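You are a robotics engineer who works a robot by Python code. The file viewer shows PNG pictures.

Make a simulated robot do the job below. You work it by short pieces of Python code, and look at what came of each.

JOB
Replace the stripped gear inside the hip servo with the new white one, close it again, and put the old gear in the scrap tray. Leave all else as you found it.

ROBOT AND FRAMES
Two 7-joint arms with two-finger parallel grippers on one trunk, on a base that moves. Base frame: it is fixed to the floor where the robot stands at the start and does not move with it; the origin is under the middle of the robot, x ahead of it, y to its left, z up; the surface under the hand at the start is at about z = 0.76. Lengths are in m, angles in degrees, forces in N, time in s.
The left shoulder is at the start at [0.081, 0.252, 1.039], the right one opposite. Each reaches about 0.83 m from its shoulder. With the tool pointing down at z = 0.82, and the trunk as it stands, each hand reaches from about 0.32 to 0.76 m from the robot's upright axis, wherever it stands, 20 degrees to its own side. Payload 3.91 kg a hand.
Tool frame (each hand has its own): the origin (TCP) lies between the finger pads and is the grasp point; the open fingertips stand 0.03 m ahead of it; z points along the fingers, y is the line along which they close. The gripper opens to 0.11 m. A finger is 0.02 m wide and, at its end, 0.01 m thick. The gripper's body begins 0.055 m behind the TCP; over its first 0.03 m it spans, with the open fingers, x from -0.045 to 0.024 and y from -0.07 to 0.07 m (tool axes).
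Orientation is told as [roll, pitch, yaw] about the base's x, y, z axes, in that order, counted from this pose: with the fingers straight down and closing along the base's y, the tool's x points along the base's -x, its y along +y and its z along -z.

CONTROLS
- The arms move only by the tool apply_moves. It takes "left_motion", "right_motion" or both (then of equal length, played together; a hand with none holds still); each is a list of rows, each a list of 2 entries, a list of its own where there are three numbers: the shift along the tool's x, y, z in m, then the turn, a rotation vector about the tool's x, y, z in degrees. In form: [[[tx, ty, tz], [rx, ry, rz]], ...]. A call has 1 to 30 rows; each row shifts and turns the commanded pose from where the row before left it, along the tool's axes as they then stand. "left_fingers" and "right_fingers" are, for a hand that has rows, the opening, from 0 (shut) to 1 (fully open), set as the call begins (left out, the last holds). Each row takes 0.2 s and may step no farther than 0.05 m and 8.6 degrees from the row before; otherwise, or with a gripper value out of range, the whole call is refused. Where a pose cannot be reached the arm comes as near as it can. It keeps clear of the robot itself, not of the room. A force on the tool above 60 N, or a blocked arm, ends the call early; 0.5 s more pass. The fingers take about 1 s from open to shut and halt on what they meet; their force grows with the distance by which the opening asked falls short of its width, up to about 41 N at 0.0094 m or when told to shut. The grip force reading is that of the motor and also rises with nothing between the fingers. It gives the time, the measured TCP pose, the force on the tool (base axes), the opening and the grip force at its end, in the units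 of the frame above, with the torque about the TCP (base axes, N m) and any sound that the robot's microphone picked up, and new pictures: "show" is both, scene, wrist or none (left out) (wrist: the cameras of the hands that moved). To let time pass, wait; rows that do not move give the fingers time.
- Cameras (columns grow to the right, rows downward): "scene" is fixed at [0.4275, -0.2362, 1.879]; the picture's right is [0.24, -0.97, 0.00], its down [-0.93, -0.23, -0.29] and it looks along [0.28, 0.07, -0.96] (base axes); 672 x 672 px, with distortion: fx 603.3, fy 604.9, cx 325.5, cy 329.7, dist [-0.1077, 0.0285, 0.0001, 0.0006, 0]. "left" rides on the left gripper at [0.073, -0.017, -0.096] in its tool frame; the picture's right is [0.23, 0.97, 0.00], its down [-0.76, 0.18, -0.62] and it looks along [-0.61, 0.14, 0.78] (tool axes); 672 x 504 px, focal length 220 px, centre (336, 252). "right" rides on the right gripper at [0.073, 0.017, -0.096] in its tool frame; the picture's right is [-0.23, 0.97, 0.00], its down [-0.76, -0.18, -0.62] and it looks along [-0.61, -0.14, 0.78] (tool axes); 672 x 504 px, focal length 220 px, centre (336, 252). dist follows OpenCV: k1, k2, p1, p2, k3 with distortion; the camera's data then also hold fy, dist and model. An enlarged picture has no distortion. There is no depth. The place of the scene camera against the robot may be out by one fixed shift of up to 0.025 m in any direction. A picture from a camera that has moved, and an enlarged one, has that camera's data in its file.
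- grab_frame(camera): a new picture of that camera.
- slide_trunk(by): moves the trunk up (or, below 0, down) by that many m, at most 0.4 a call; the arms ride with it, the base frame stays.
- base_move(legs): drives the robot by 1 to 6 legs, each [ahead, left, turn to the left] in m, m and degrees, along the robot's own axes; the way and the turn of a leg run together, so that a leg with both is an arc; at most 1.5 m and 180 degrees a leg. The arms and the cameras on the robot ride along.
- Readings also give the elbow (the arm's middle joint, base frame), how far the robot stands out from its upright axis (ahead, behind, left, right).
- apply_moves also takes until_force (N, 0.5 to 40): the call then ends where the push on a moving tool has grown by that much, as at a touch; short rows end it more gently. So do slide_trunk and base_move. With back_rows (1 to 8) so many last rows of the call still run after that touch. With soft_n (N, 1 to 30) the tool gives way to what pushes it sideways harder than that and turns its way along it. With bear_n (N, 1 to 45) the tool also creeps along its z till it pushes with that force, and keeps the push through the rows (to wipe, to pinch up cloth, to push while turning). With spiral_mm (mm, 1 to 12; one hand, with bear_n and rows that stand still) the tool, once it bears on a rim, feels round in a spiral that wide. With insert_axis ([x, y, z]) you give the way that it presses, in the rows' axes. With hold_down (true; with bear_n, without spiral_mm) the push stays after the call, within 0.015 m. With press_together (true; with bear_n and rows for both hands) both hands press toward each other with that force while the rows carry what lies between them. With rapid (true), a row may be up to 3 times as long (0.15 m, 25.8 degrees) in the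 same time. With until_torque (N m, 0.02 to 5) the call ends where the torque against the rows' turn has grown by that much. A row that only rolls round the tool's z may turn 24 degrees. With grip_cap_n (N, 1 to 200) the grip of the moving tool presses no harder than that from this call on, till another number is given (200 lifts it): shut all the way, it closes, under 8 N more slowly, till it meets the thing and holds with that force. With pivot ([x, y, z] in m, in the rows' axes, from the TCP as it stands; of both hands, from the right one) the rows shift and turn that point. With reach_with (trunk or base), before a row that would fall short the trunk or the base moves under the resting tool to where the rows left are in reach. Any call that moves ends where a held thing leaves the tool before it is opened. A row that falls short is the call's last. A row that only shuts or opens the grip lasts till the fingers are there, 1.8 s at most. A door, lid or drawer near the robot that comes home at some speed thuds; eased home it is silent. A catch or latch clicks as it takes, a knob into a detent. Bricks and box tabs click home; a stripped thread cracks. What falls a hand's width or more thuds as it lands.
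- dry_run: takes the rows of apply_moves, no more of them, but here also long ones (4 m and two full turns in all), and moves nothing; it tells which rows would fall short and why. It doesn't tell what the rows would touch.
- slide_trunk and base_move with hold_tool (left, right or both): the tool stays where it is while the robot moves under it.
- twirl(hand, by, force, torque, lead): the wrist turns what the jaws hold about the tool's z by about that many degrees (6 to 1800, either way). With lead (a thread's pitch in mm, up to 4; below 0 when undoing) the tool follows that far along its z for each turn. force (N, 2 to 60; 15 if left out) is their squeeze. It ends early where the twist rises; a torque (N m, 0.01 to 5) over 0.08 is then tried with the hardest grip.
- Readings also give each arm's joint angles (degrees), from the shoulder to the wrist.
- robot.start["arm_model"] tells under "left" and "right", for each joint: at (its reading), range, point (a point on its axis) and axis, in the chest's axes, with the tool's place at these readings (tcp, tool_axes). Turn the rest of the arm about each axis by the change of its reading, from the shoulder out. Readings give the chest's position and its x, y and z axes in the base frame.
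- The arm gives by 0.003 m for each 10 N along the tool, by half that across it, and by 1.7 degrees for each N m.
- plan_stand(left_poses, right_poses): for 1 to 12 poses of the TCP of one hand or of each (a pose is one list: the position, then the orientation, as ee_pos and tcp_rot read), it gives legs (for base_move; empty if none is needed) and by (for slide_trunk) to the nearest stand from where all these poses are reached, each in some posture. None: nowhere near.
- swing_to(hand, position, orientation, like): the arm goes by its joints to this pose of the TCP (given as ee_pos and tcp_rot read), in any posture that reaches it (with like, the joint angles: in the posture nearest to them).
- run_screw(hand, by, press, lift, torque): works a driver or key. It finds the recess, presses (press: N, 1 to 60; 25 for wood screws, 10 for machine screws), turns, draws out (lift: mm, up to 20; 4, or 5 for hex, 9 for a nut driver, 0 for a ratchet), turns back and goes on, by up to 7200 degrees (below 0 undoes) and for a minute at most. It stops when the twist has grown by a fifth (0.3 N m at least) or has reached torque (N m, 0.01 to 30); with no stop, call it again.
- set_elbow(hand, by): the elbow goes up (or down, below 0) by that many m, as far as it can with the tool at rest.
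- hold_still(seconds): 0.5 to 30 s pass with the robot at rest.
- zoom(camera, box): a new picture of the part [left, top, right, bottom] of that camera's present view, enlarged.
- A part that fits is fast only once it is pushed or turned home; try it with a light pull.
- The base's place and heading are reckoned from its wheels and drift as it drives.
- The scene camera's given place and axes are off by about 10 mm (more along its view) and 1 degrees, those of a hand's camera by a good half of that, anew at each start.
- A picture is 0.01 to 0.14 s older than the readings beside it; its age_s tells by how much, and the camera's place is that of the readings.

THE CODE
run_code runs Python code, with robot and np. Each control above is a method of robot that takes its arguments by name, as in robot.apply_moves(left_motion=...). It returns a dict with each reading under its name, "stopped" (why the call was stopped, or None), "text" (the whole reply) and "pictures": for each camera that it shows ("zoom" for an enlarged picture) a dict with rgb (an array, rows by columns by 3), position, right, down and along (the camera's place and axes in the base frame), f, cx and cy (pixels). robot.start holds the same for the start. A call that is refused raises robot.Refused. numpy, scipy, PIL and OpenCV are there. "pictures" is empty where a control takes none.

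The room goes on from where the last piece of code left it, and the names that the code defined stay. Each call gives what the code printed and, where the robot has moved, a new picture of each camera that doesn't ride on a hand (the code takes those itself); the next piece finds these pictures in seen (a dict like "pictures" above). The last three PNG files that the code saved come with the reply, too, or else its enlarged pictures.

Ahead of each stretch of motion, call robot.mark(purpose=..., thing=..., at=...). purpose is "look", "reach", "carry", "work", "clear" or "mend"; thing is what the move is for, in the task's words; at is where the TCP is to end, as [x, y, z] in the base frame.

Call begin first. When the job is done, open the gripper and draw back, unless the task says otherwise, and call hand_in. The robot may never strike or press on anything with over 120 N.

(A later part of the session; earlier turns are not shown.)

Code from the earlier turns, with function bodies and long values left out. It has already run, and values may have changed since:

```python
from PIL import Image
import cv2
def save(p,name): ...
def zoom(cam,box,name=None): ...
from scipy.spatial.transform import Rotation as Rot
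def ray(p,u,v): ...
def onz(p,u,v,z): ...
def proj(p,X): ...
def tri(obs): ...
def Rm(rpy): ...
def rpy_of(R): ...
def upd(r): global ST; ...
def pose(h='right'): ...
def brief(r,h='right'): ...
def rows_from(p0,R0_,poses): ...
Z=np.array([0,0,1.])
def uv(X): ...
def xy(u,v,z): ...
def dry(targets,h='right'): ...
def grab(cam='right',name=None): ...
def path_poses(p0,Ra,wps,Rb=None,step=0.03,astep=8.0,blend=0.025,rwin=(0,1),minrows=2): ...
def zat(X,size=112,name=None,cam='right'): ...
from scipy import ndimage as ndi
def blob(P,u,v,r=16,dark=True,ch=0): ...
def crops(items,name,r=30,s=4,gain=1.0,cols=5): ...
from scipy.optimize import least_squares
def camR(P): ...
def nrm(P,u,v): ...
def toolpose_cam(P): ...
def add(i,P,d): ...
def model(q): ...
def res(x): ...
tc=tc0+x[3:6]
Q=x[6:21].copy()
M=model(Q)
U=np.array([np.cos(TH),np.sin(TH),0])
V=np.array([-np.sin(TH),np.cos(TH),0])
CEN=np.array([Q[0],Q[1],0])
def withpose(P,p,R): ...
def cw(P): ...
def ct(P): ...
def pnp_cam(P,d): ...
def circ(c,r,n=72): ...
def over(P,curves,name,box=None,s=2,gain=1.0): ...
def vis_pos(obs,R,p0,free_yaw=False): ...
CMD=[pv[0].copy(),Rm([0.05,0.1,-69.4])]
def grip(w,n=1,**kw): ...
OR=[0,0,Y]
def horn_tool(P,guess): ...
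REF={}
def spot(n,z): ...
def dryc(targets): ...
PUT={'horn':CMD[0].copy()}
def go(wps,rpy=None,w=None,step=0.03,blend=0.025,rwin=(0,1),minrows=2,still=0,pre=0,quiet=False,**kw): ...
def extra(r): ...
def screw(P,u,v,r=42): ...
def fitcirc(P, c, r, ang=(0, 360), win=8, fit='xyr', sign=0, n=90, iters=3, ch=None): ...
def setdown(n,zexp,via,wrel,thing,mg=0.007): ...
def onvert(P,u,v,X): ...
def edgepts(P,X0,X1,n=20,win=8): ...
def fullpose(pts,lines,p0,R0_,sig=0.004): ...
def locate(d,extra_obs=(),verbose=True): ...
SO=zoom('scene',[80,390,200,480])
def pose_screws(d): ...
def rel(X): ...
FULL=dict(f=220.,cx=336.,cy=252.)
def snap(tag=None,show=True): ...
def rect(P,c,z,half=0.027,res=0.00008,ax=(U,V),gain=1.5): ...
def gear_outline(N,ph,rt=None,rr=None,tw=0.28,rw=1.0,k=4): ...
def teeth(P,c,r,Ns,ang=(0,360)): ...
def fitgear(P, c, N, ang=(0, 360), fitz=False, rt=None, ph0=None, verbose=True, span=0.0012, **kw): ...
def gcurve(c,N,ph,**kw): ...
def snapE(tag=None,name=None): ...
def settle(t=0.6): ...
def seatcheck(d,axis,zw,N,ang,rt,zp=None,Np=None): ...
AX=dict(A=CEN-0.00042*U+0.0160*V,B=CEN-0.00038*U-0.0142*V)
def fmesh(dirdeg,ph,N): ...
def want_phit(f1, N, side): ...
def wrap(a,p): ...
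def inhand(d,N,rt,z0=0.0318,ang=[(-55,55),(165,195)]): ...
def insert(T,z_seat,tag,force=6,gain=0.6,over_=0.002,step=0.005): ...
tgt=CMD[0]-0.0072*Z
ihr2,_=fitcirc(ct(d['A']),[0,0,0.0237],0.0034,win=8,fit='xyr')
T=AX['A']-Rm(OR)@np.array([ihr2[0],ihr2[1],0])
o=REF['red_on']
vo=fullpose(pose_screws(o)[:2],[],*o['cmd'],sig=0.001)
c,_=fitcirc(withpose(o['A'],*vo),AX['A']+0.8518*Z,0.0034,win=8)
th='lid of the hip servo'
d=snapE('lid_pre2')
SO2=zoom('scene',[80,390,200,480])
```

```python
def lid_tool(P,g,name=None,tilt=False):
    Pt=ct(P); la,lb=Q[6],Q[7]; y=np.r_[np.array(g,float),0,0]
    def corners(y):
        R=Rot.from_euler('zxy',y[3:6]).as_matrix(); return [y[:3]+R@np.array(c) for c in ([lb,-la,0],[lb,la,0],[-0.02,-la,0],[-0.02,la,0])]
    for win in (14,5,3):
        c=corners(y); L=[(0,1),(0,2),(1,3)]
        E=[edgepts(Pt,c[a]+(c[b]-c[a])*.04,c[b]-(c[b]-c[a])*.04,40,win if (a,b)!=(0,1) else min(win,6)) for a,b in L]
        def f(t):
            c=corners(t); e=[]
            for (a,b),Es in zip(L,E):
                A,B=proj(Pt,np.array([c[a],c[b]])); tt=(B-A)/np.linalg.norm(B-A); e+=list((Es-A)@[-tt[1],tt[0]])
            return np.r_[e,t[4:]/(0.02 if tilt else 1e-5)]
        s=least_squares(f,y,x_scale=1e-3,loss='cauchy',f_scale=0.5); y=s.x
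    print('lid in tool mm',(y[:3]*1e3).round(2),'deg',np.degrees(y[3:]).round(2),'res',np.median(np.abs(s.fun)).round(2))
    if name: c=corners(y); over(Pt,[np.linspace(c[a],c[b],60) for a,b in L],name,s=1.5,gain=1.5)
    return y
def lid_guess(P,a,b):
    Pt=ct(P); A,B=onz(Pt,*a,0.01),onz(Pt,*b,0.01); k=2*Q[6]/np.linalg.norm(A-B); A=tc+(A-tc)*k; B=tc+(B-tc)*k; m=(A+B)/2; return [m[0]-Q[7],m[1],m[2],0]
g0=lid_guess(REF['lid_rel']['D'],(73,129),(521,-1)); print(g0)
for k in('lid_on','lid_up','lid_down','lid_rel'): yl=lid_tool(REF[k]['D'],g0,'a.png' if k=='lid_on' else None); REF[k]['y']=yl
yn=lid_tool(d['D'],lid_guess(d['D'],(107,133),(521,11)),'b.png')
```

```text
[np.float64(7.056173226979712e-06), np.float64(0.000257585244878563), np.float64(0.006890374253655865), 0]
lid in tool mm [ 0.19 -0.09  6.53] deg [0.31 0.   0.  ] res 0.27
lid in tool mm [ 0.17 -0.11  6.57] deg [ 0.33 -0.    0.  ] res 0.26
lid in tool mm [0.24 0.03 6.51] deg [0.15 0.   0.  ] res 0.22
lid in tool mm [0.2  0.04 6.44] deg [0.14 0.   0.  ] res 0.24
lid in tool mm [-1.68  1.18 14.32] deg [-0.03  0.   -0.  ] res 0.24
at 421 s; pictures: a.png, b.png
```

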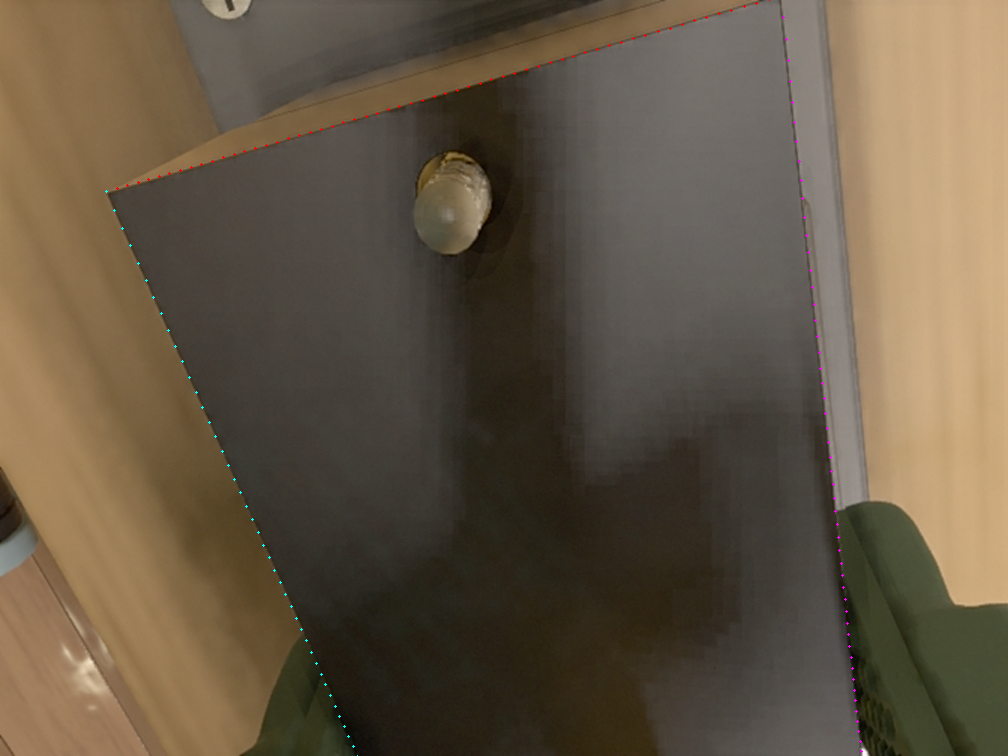

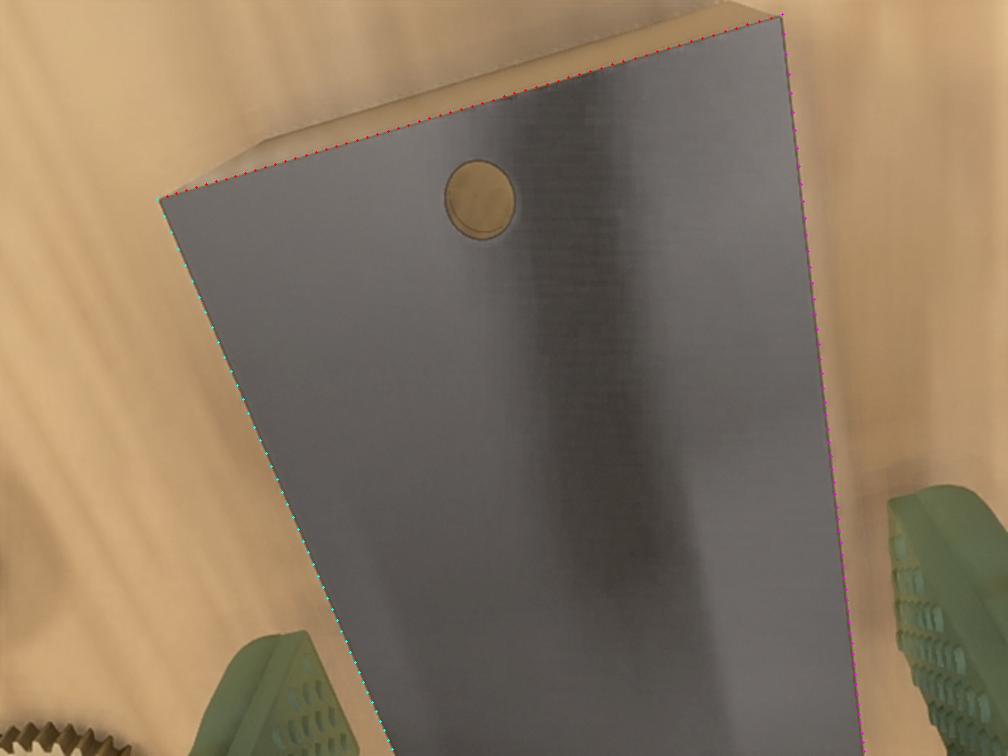

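```python
tgt=CMD[0]+CMD[1]@((yn[:3]-REF['lid_on']['y'][:3])*[0.85,0.85,1])
go([tgt],step=0.005,still=1)
grip(0.0,grip_cap_n=200)
d=snapE('lid_on2'); d['D']=zoom('right',[220,90,420,240]); yh=lid_tool(d['D'],g0)
yo=REF['lid_on']['y']
T=np.array([0.4731,0.1187,0])+Rm(OR)@((yo[:3]-yh[:3])*[1,1,0]); print(T,rel(T))
robot.mark(purpose='carry',thing=th,at=list(T+0.863*Z))
go([tgt*[1,1,0]+0.93*Z,xy(0.49,-0.22,0.945),T+0.947*Z,T+0.912*Z],OR,step=0.035,blend=[0.05,0.04,0.014]); brief(settle(0.8))
d=snapE('lid_hover'); d['D']=zoom('right',[220,90,420,240]); yh=lid_tool(d['D'],g0,'a.png'); grab('right','b.png'); locate(d); zoom('left',[0,30,160,150],'c.png')
```

```text
t 422.5 pos [0.6463, -0.2247, 0.8055] rot [0.0, 0.3, -69.2] F [-0.3, 0.2, -0.2] T [0.01, 0.02, -0.01] w 0.0719 g 0.0 stopped None
   read-cmd mm [ 2.  2. -2.] {}
t 423.5 pos [0.6465, -0.2245, 0.8055] rot [0.0, 0.3, -69.2] F [1.8, -0.2, 0.3] T [-0.02, 0.03, 0.0] w 0.0551 g 40.6 stopped None
   read-cmd mm [ 2.2  2.2 -2. ] {'right_mean force': [-0.19, 0.19, 0.18]}
lid in tool mm [0.89 0.04 5.89] deg [-0.01  0.    0.  ] res 0.17
[0.4732 0.118  0.    ] [-0.7 -0.9  0. ]
t 428.2 pos [0.4738, 0.1186, 0.9121] rot [0.1, 0.3, -69.2] F [0.7, 0.7, 0.4] T [-0.01, -0.03, 0.03] w 0.0551 g 41.1 stopped None
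   read-cmd mm [0.6 0.6 0.1] {}
t 429.0 pos [0.4741, 0.1181, 0.912] rot [0.1, 0.3, -69.1] F [-0.5, 0.4, 0.1] T [0.01, 0.0, 0.02] w 0.0551 g 41.1 stopped None
pose [0.4724 0.1181 0.9126] d uvz mm [-0.74  0.35  0.55] rpy [ -0.    -0.   -69.11] res 0.01 0.0
lid in tool mm [ 0.86 -0.09  5.97] deg [ 0.15 -0.    0.  ] res 0.27
vis [0.4723 0.118  0.9126] vis-cmd uvz mm [-0.88  0.35  0.56] yaw -0.01 res 0.0 [(171.6, 310.6), (514.3, 200.6)]
at 429 s; pictures: scene, a.png, b.png, c.png
```

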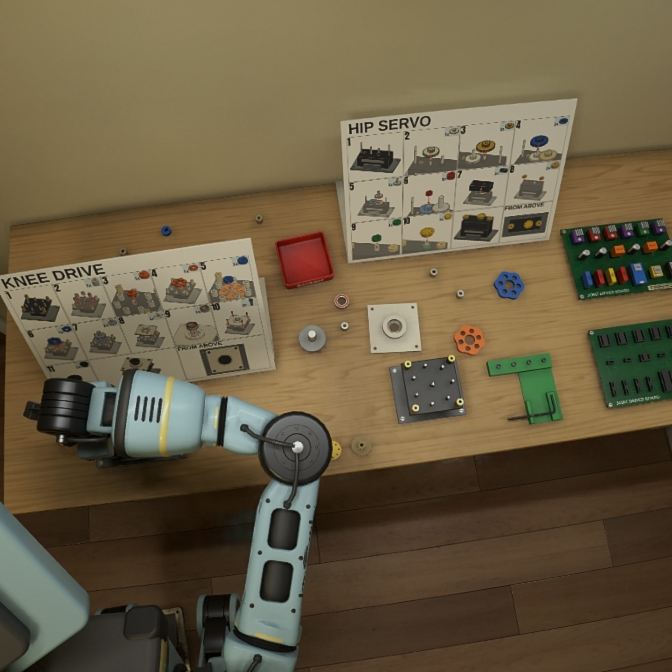

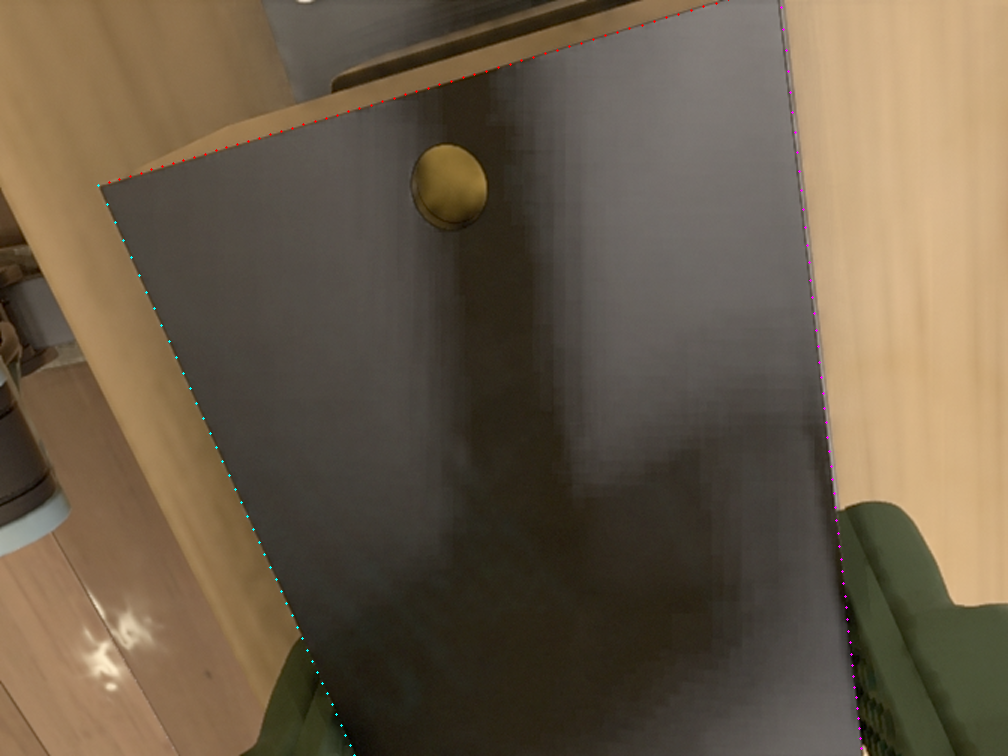

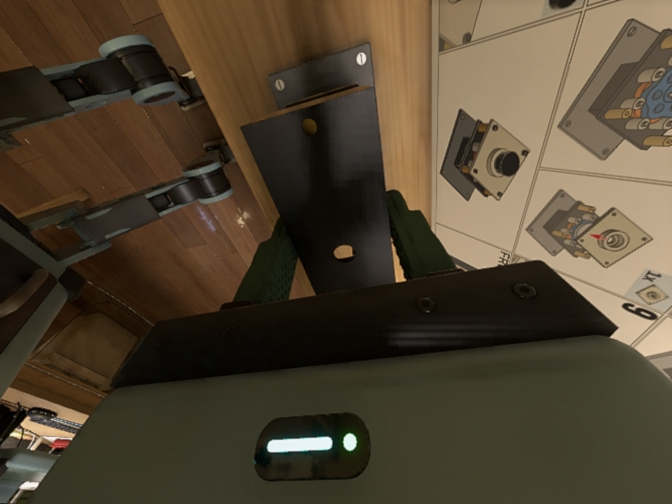

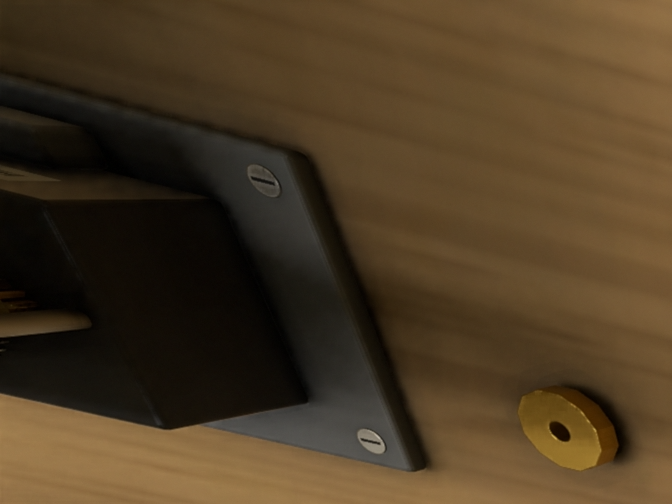

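```python
T=CEN-0.0004*U-0.0009*V
d=insert(T,0.8562+0.006,'lid',force=8,gain=0.8); d['D']=zoom('right',[220,90,420,240]); lid_tool(d['D'],g0,'a.png'); grab('right','b.png'); zoom('left',[0,30,160,150],'c.png')
```

```text
xy err mm [ 1.05 -0.33 -0.  ]
t 432.2 pos [0.4759, 0.1194, 0.8619] rot [0.0, 0.3, -69.1] F [-0.7, 1.5, 7.3] T [-0.23, 0.03, 0.03] w 0.0551 g 41.2 stopped None
   read-cmd mm [1.8 1.3 2.3] {}
pose [0.4737 0.1181 0.8624] d uvz mm [-0.33  0.16  2.74] rpy [ -0.    -0.   -69.11] res 0.02 0.1
height over seat mm 0.18
lid in tool mm [ 0.89 -0.04  5.97] deg [0.06 0.   0.  ] res 0.22
at 432 s; pictures: scene, a.png, b.png, c.png
```

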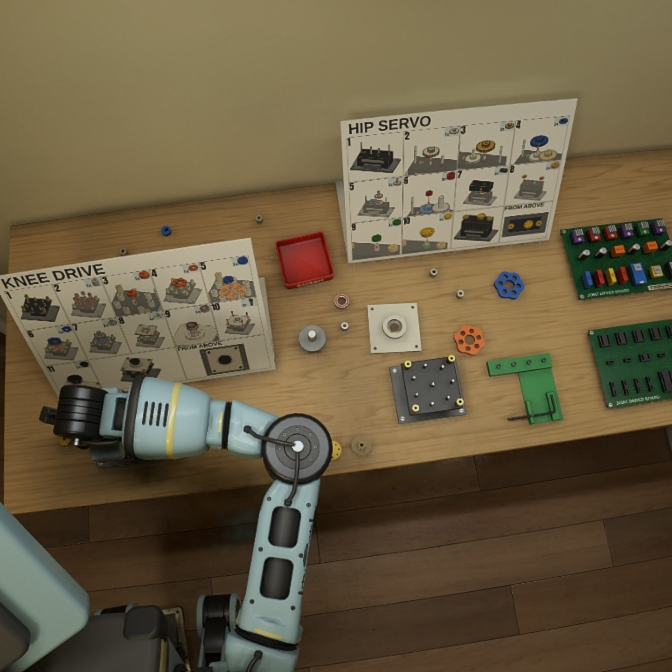

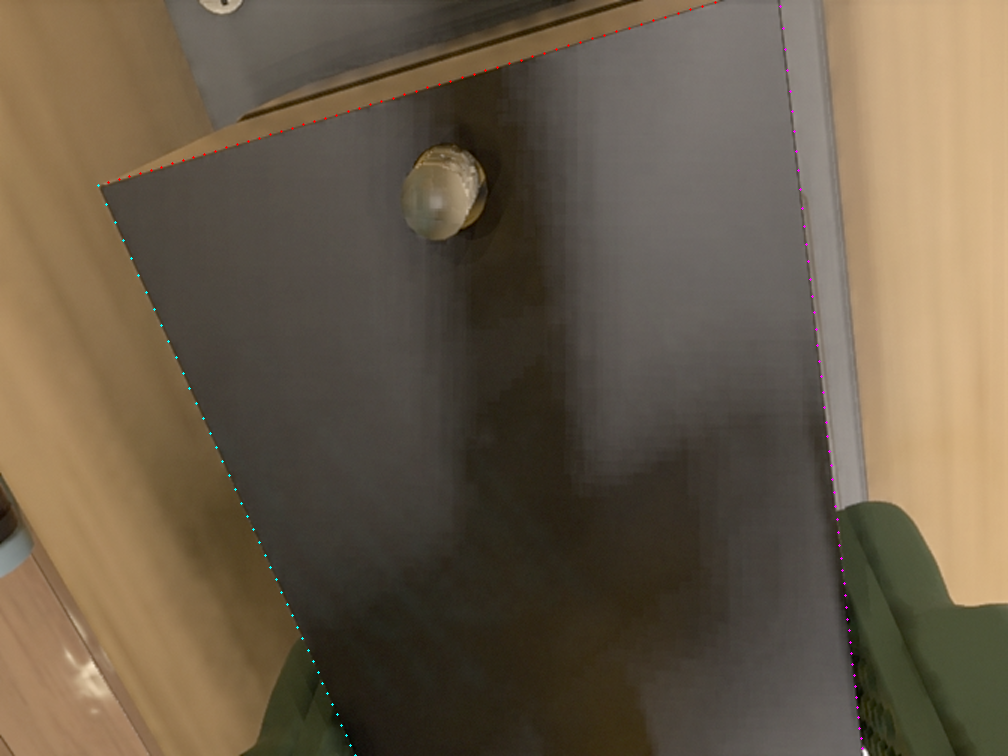

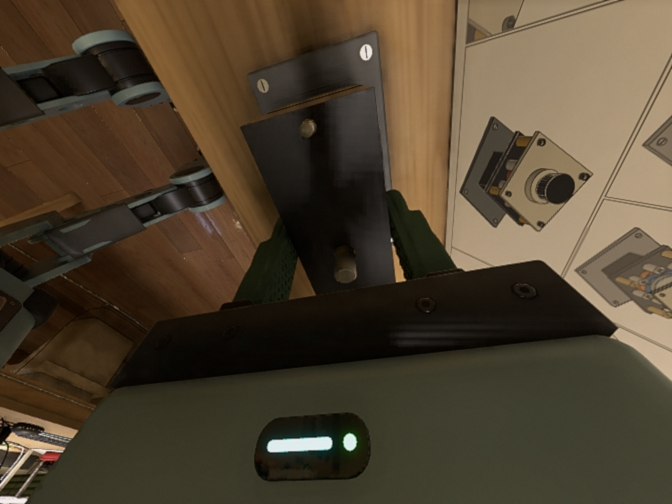

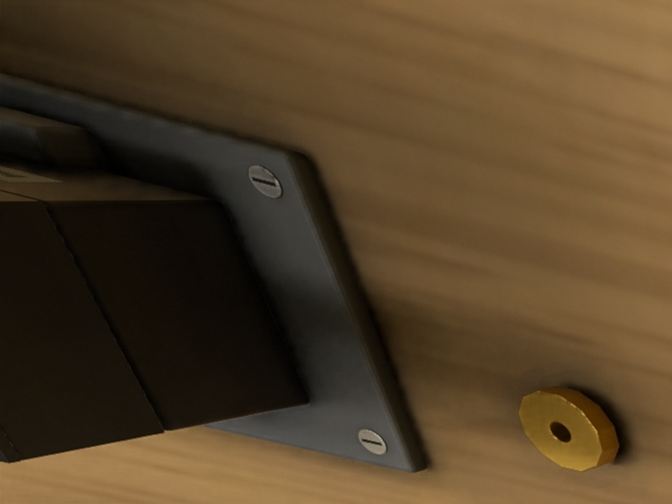

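```python
robot.mark(purpose='clear',thing=th,at=list(CMD[0]+0.05*Z))
grip(0.070)
d=snapE('lid_rel2'); d['D']=zoom('right',[220,90,420,240]); y2=lid_tool(d['D'],g0,'c.png'); print('lid top',d['vis'][0][2]-y2[2], rel(d['vis'][0]+d['vis'][1]@y2[:3]))
th='left thumb nut of the hip servo'
robot.mark(purpose='reach',thing=th,at=list(PUT['nutL']))
go([CMD[0]*[1,1,0]+0.912*Z,xy(0.492,0.04,0.91),spot('nutL',0.875)],OR,step=0.04,blend=[0.018,0.03],quiet=True)
go([PUT['nutL']+0.007*Z],w=0.037,step=0.03); brief(settle(0.5))
d=snapE('nutL_pre2'); save(d['A'],'a.png')
def nutfit(P,g,name=None):
    Pt=ct(P); im=np.log(8+ndi.gaussian_filter(P['rgb'].astype(float),(.8,.8,0)))
    def poly(y):
        a=y[3]+np.arange(13)*np.pi/6; v=0.01235*np.stack([np.cos(a),np.sin(a),0*a],1); t=(np.arange(6)+.5)/6
        pts=(v[:-1,None]*(1-t)[None,:,None]+v[1:,None]*t[None,:,None]).reshape(-1,3); am=np.repeat(a[:-1]+np.pi/12,6); return pts+y[:3],np.stack([np.cos(am),np.sin(am),0*am],1)
    def sc(y,dl):
        pts,nr=poly(y); q1,q2=proj(Pt,pts-dl*nr)-.5,proj(Pt,pts+dl*nr)-.5
        dv=np.stack([ndi.map_coordinates(im[...,k],q1[:,::-1].T,order=1)-ndi.map_coordinates(im[...,k],q2[:,::-1].T,order=1) for k in range(3)],1); return np.mean(np.sqrt(np.linalg.norm(dv,axis=1)+.01))
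    from scipy.optimize import minimize
    C=[np.array([g[0]+dx,g[1]+dy,g[2],ph]) for dx in np.arange(-.002,.0021,.0004) for dy in np.arange(-.002,.0021,.0004) for ph in np.radians([0,5,10,15,20,25])]
    C.sort(key=lambda y:-sc(y,.0004)); s=np.array([2e-4,2e-4,5e-4,.03]); R_=[]
    for y0 in C[:4]:
        o=minimize(lambda t:-sc(y0+t*s,.00018),np.zeros(4),method='Nelder-Mead',options=dict(initial_simplex=np.vstack([np.zeros(4),np.eye(4)]),xatol=.02,fatol=1e-5)); R_.append((o.fun,y0+o.x*s))
    f_,y=min(R_,key=lambda t:t[0]); print('nut in tool mm',(y[:3]*1e3).round(2),'vertex deg',round(np.degrees(y[3])%30,1),round(-f_,2))
    if name: over(Pt,[poly(y)[0]],name,box=(150,20,480,350),s=3,gain=1.6)
    return y
for k,z in(('nutL_pre',.0217),('nutR_pre',.022),('nutL_rel',.021),('nutR_rel',.022)): print(k,end=' '); REF[k]['y']=nutfit(REF[k]['A'],[0,0,z])
yn=nutfit(d['A'],[0,0,0.029],'b.png')
```

```text
t 433.2 pos [0.4759, 0.1193, 0.8618] rot [0.0, 0.3, -69.2] F [0.3, -0.8, -0.3] T [-0.02, 0.03, -0.02] w 0.0702 g 0.1 stopped None
   read-cmd mm [1.8 1.2 2.2] {'right_mean force': [-0.02, 0.28, 0.36]}
pose [0.4737 0.118  0.8623] d uvz mm [-0.39  0.06  2.64] rpy [ -0.    -0.   -69.12] res 0.05 0.2
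lid in tool mm [0.96 0.05 5.86] deg [-0.02  0.   -0.  ] res 0.19
lid top 0.8564282656883978 [ -0.2  -0.2 856.4]
t 436.4 pos [0.4354, 0.2575, 0.8024] rot [0.0, 0.2, -69.1] F [0.1, 0.2, 0.4] T [0.0, -0.03, 0.0] w 0.0372 g 0.1 stopped None
   read-cmd mm [-1.4 -0.2 -0.3] {}
t 436.9 pos [0.4357, 0.2576, 0.8021] rot [0.0, 0.3, -69.2] F [0.4, 0.6, 0.3] T [0.01, 0.05, -0.01] w 0.0372 g 0.2 stopped None
nutL_pre nut in tool mm [-0.42  0.46 21.1 ] vertex deg 15.2 0.97
nutR_pre nut in tool mm [-0.3  -0.22 21.57] vertex deg 15.1 1.04
nutL_rel nut in tool mm [-0.12 -0.21 21.52] vertex deg 15.4 0.95
nutR_rel nut in tool mm [-0.2   0.   23.35] vertex deg 15.8 1.07
nut in tool mm [-0.63  2.09 28.55] vertex deg 15.1 1.01
at 437 s; pictures: scene, c.png, a.png, b.png
```

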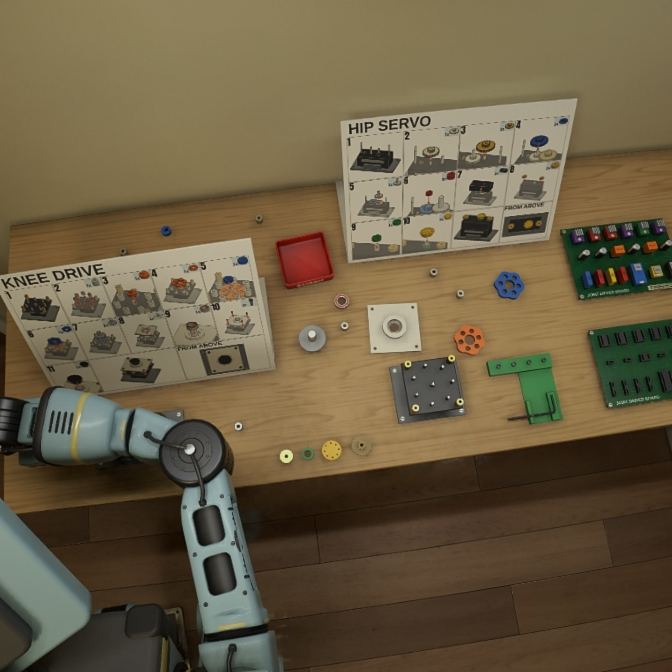

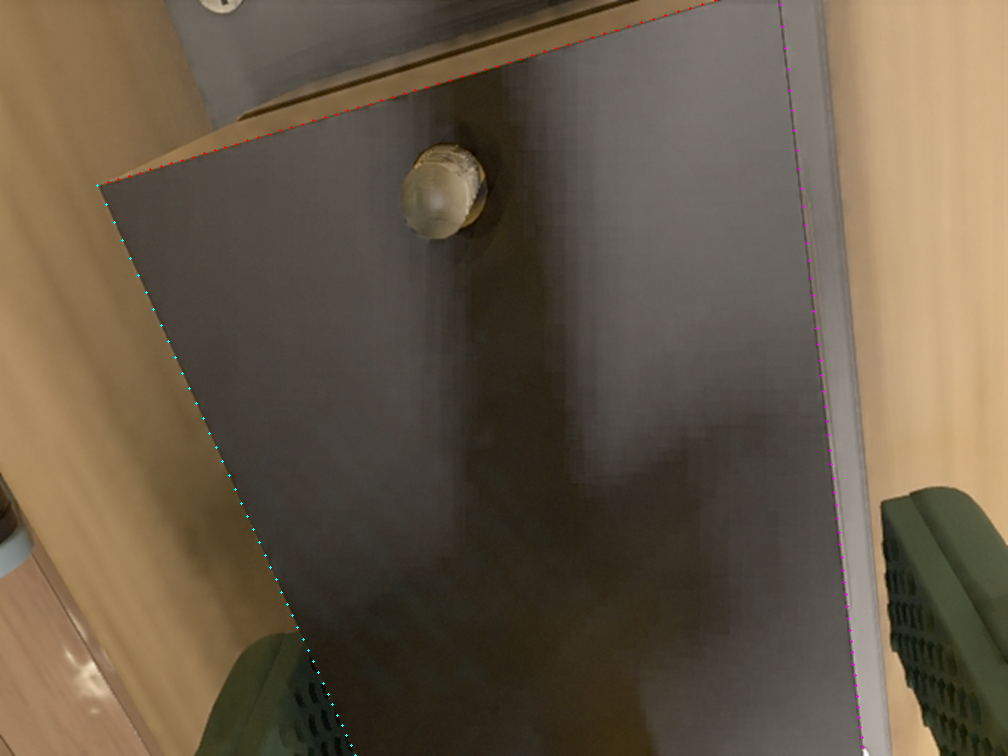

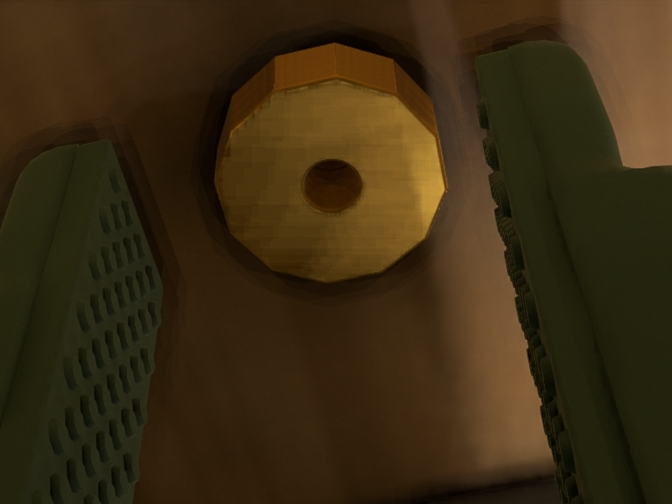

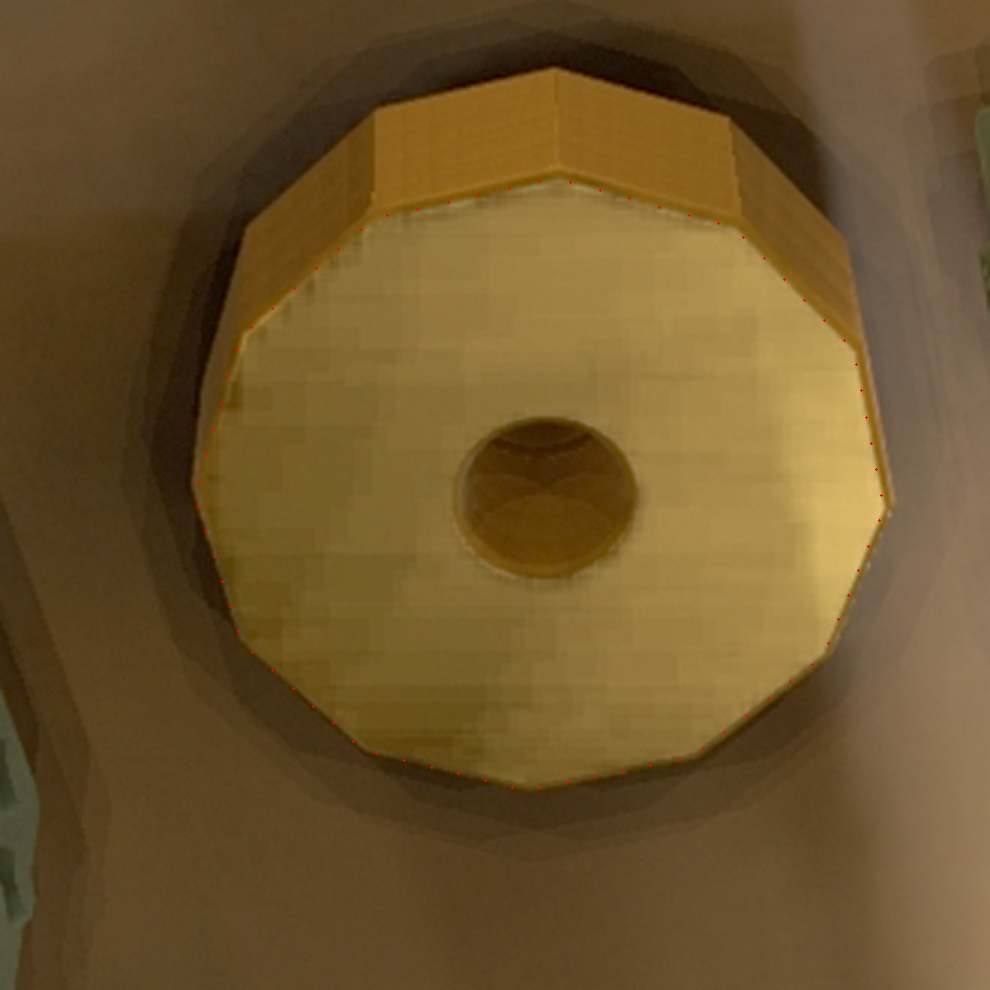

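```python
tgt=CMD[0]+CMD[1]@((yn[:3]-[0,0,0.0218])*[0.9,0.9,1])
go([tgt],step=0.005,still=1)
grip(0.0,grip_cap_n=25)
d=snapE('nutL_on2'); yh=nutfit(d['A'],[0,0,0.0218])
AX['L']=CEN-0.0002*U+0.055*V; AX['R']=CEN-0.0003*U-0.055*V
T=AX['L']-Rm(OR)@(yh[:3]*[1,1,0])
robot.mark(purpose='carry',thing=th,at=list(T+0.896*Z))
go([tgt*[1,1,0]+0.925*Z,T+0.928*Z,T+0.9075*Z],OR,step=0.035,blend=[0.035,0.012]); brief(settle(0.8))
def snapN(tag):
    d=snapE(tag); 
    if d['vis'] is None:
        q=proj(withpose(FULL,*CMD),np.array([M['sNL'],M['sFL']])); print(q.round(0))
        d['vis']=fullpose(pose_screws(d)[:2],[],CMD[0],CMD[1],sig=0.001)
    return d
d=snapN('nutL_hover'); yh=nutfit(d['A'],[0,0,0.0218]); save(d['A'],'a.png'); save(d['C'],'b.png')
```

```text
t 437.6 pos [0.4373, 0.258, 0.7954] rot [0.0, 0.3, -69.2] F [-0.4, 0.1, 0.4] T [0.01, -0.02, 0.02] w 0.0372 g 0.1 stopped None
   read-cmd mm [-1.5  0.1 -0.6] {}
t 438.7 pos [0.4373, 0.258, 0.7953] rot [0.0, 0.3, -69.2] F [-0.5, 0.1, -0.5] T [0.01, 0.04, 0.03] w 0.0228 g 23.5 stopped None
   read-cmd mm [-1.5  0.1 -0.7] {'right_mean force': [-0.08, 0.2, 0.13]}
nut in tool mm [ 0.99 -0.13 22.32] vertex deg 12.4 0.88
t 440.9 pos [0.4534, 0.1703, 0.9065] rot [-0.1, 0.3, -69.1] F [0.3, -0.9, -0.5] T [0.03, 0.03, -0.01] w 0.0228 g 23.4 stopped None
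   read-cmd mm [-0.8  0.7 -1. ] {}
t 441.7 pos [0.4535, 0.1702, 0.9067] rot [0.0, 0.3, -69.2] F [0.4, -0.1, -0.7] T [0.01, 0.02, -0.03] w 0.0228 g 24.0 stopped None
[[299. 152.]
 [370. 132.]]
pose [0.4527 0.1696 0.9073] d uvz mm [-1.43  0.57 -0.17] rpy [  0.     0.   -69.11] res 0.0 0.0
nut in tool mm [ 1.99  0.28 20.76] vertex deg 15.0 0.8
at 442 s; pictures: scene, a.png, b.png
```

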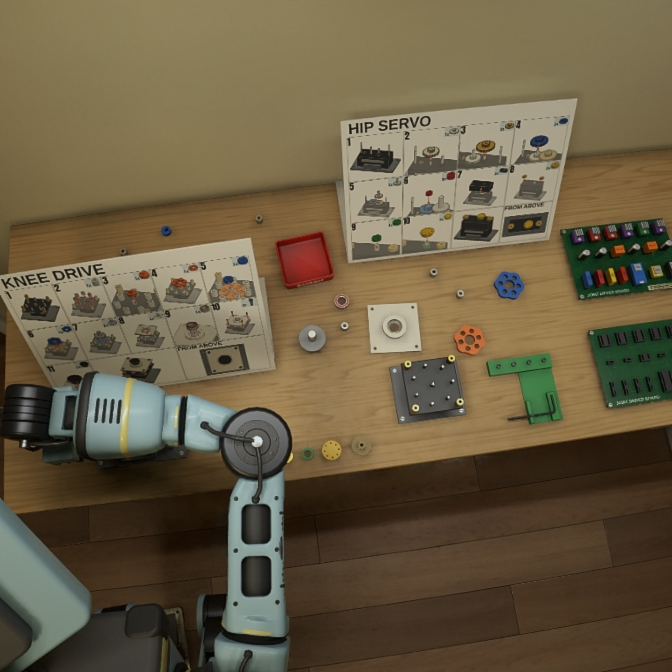

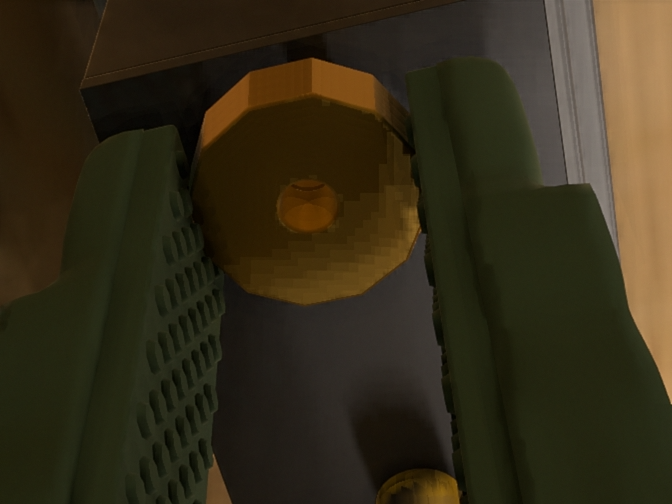

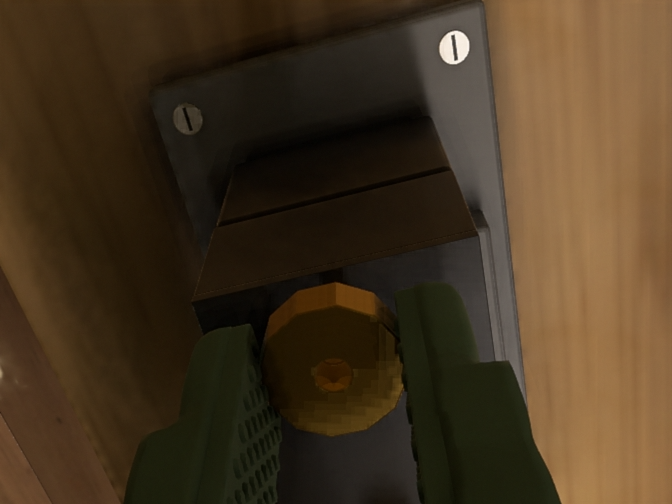

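```python
T=AX['L']-Rm(OR)@np.array([0.0013,0,0])
pv=d['vis'][0]; e=(T-pv)*[1,1,0]; print(uv(e)*1e3)
p=CMD[0]+0.7*e
r=go([p-0.002*Z,p*[1,1,0]+0.890*Z],step=0.004,blend=0.001,until_force=5)
d=snapN('nutL_in'); yh=nutfit(d['A'],[0.0013,0,0.022]); print('nut top',d['vis'][0][2]-0.022); save(d['A'],'a.png'); save(d['C'],'b.png'); zoom('left',[0,50,112,134],'c.png')
```

```text
[ 1.3005 -0.8797 -0.    ]
t 443.5 pos [0.4553, 0.1704, 0.8947] rot [-0.1, 0.3, -69.2] F [-0.9, 1.3, -0.4] T [-0.02, 0.02, 0.01] w 0.0228 g 23.6 stopped stopped in row 6 (right hand): the force on the tool changed by as much as was asked; the commanded pose now lies on the row's line, as far along as the tool got
   read-cmd mm [-0.   1.1  0. ] {}
[[296. 155.]
 [371. 135.]]
pose [0.454  0.1698 0.8951] d uvz mm [-1.05  0.99  0.38] rpy [ -0.     0.   -69.11] res 0.02 0.1
nut in tool mm [ 1.38 -0.04 22.28] vertex deg 15.8 0.8
nut top 0.873081976885089
at 444 s; pictures: scene, a.png, b.png, c.png
```

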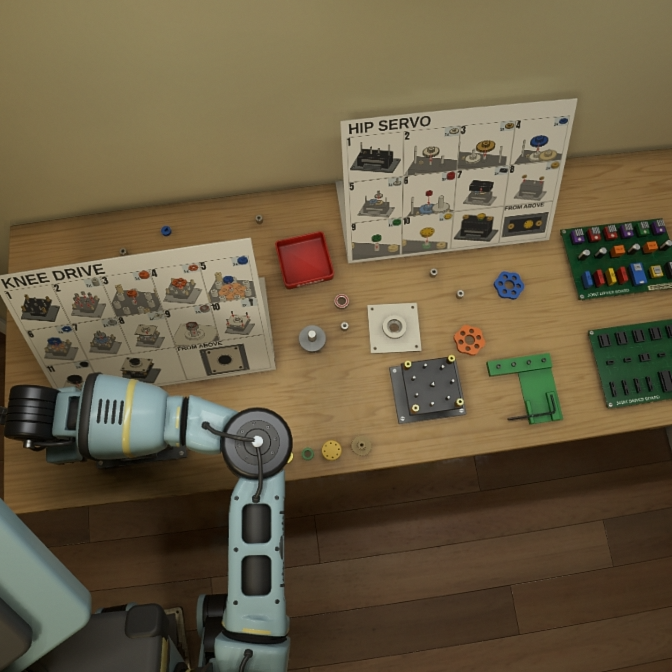

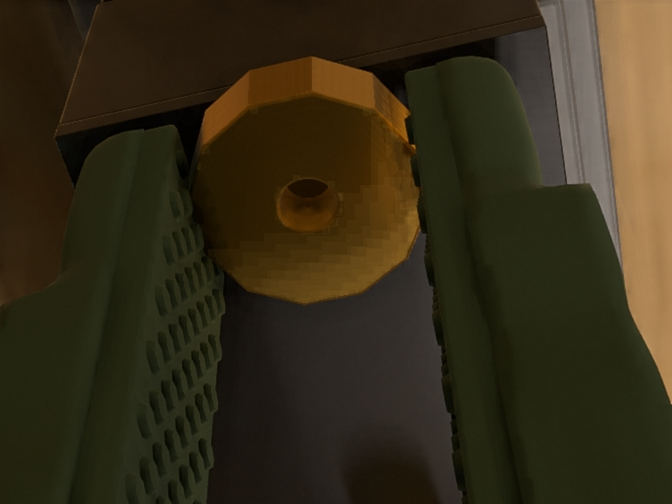

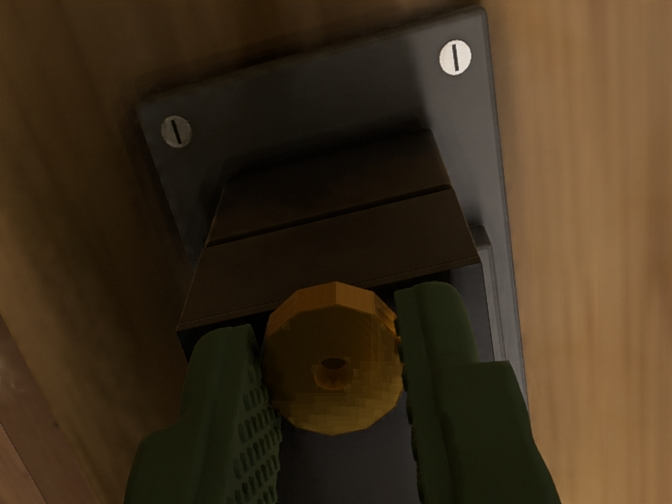

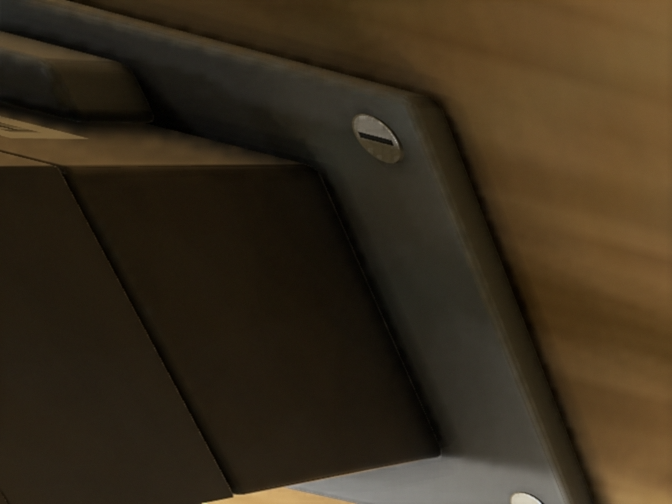

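```python
robot.mark(purpose='work',thing=th,at=list(CMD[0]-0.004*Z))
r=upd(robot.twirl(hand='right',by=1800,force=20,torque=0.25,lead=1.0)); brief(r); print(extra(r))
d=snap('nutL_s1',False); save(d['A'],'a.png'); save(d['C'],'b.png'); grab('right','c.png'); y=nutfit(d['A'],[0,0,0.022]); print('top',r['right_ee_pos'][2]-y[2],toolpose_cam(d['A'])[0][2]-y[2])
```

```text
t 508.9 pos [0.4528, 0.1704, 0.8905] rot [-0.6, 0.3, 130.3] F [0.1, 0.0, 0.0] T [0.0, -0.01, 0.0] w 0.0362 g 0.1 stopped None
{'right_mean force': [-0.02, -0.31, -0.31], 'fingers rolled': 1240.0, 'strokes': 8}
nut in tool mm [ 1.42  0.26 20.01] vertex deg 15.2 1.02
top 0.87048581947746 0.8702627557025948
at 509 s; pictures: scene, a.png, b.png, c.png
```

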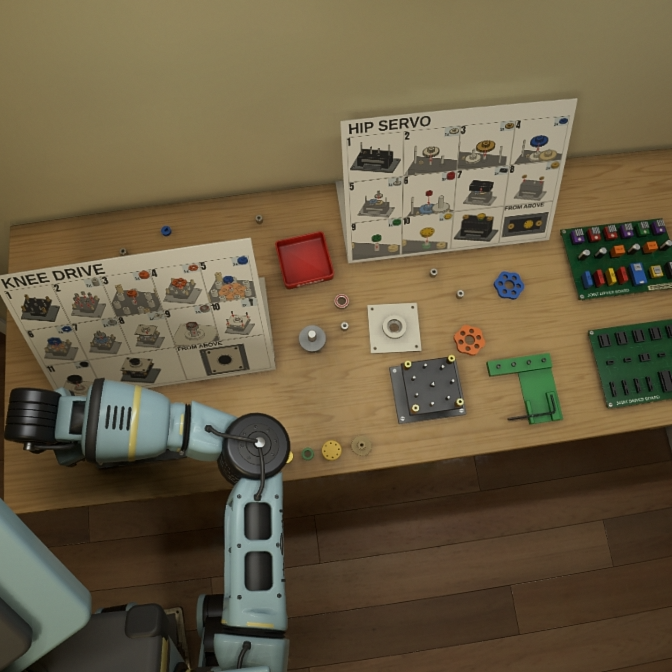

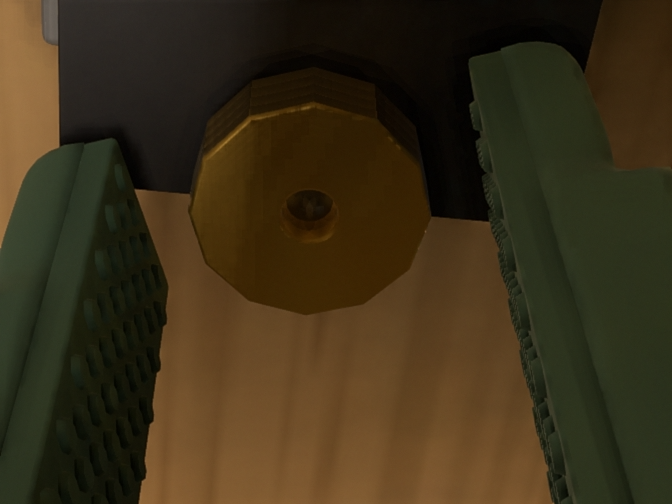

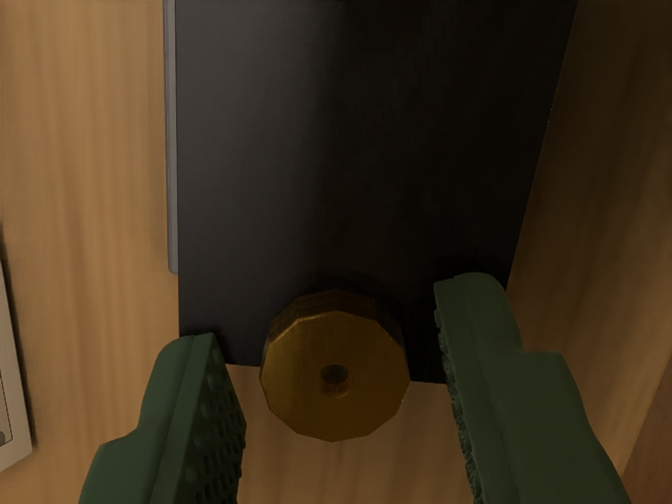

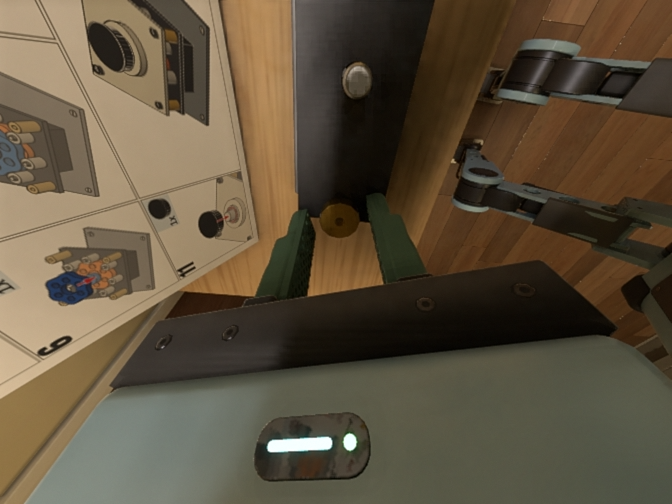

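```python
r=upd(robot.twirl(hand='right',by=900,force=20,torque=0.25,lead=1.0)); brief(r); print(extra(r)); print(r['right_joint angles'])
d=snap('nutL_s2',False); save(d['A'],'a.png'); save(d['C'],'b.png'); grab('right','c.png'); y=nutfit(d['A'],[0,0,0.021]); print('top',r['right_ee_pos'][2]-y[2],toolpose_cam(d['A'])[0][2]-y[2])
```

```text
t 546.5 pos [0.4531, 0.1705, 0.8901] rot [-0.4, -0.8, 20.4] F [-0.5, -0.7, -1.3] T [0.02, 0.03, -0.04] w 0.036 g 0.0 stopped the twist at the wrist rose to the torque asked for
{'right_mean force': [-0.01, 0.09, 0.06], 'fingers rolled': 208.0, 'strokes': 5}
[119.5, 12.8, -78.2, 95.5, -93.8, 101.4, -97.5]
nut in tool mm [ 1.34  0.2  20.2 ] vertex deg 16.2 1.07
top 0.8698958355126128 0.8709646447391535
at 547 s; pictures: scene, a.png, b.png, c.png
```

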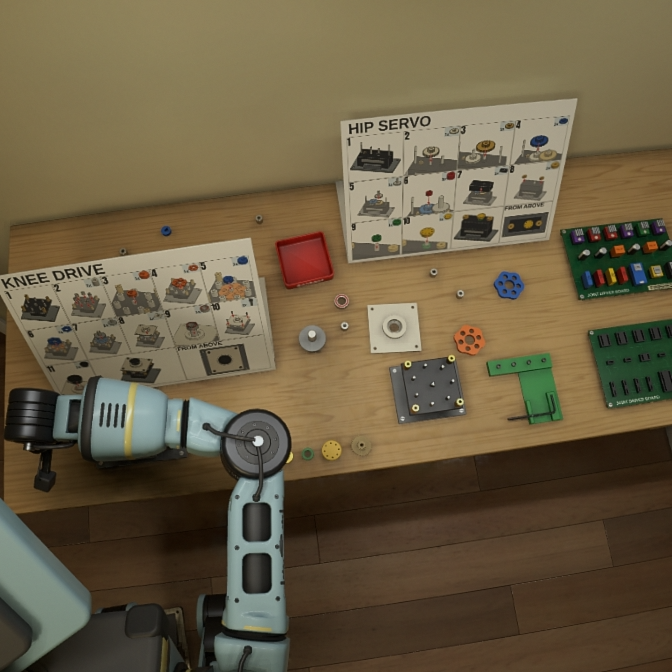

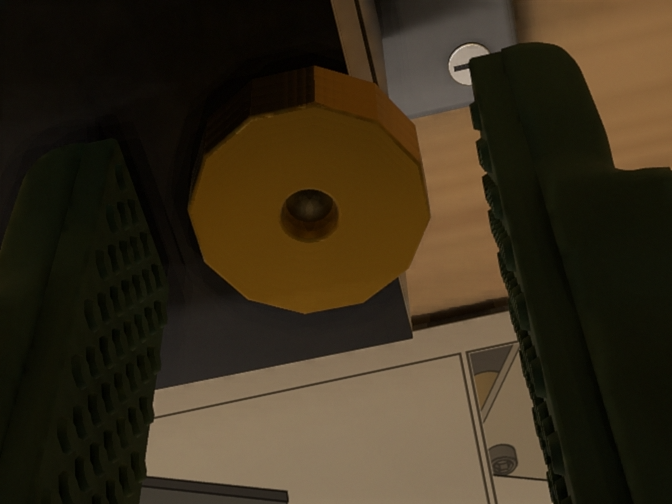

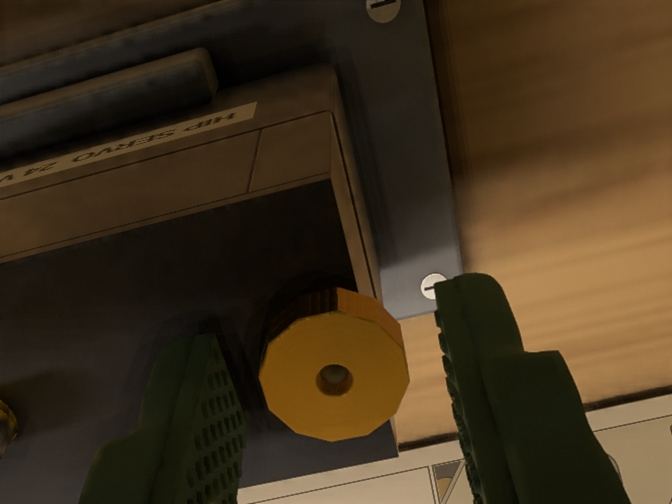

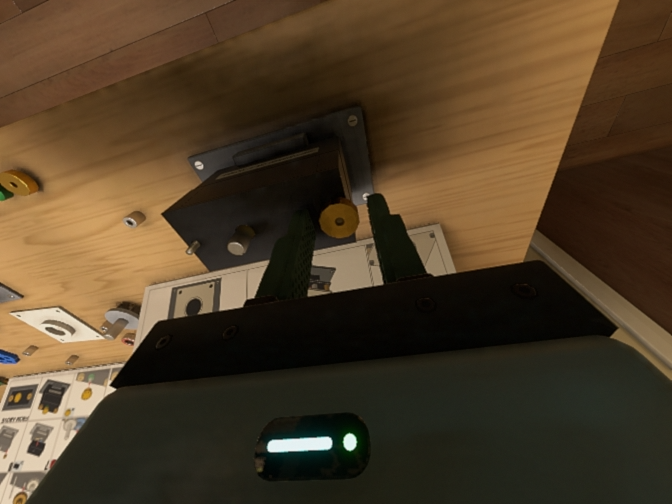

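```python
p,R=pose(); Wz=zoom('right',[170,100,390,265],'c.png'); Ww=withpose(Wz,p,R); ob=[]
for k,rr in(('sNL',22),('sNR',20)):
    u,v=proj(Ww,M[k])[0]; ob.append((Wz,M[k],*screw(Wz,u,v,rr)))
ob+=[(d['C'],M['lNL'],331,178.5),(d['C'],M['lFL'],398,456.5),(d['C'],M['sFL'],433.5,287)]
pv,Rv=fullpose(ob,[],p,R,sig=0.003)
print('nut top',(pv+Rv@y[:3])[2],rel(pv+Rv@y[:3]),' originally',0.8907-REF['nutL_pre']['y'][2])
CMD[0]=pv.copy(); CMD[1]=Rv.copy()
th='right thumb nut of the hip servo'
robot.mark(purpose='reach',thing=th,at=list(PUT['nutR']))
go([CMD[0]+0.04*Z,xy(0.46,-0.18,0.93),spot('nutR',0.885),PUT['nutR']+0.007*Z],OR,step=0.04,blend=[0.015,0.04,0.045],rwin=(0.06,0.85)); brief(settle(0.5))
d=snapE('nutR_pre2'); save(d['A'],'a.png'); yn=nutfit(d['A'],[0,0,0.030],'b.png'); print(rpy_of(toolpose_cam(d['A'])[1]))
```

```text
pose [0.4538 0.1711 0.8913] d uvz mm [0.86 0.34 1.18] rpy [-0.41 -0.77 20.36] res 0.29 1.7
nut top 0.8710549541594742 [ -1.   55.7 871.1]  originally 0.8695984280076721
t 550.9 pos [0.5085, -0.1525, 0.8011] rot [0.0, 0.0, -69.1] F [0.0, -0.9, 0.0] T [0.0, 0.03, -0.03] w 0.036 g 0.2 stopped None
   read-cmd mm [ 0.2  1.4 -1.8] {}
t 551.4 pos [0.5084, -0.1524, 0.801] rot [0.0, 0.0, -69.1] F [-0.1, 0.2, 0.0] T [0.03, 0.02, -0.01] w 0.036 g 0.0 stopped None
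nut in tool mm [-1.19 -0.   28.66] vertex deg 15.7 1.08
[  0.1271  -0.009  -69.1637]
at 551 s; pictures: scene, c.png, a.png, b.png
```

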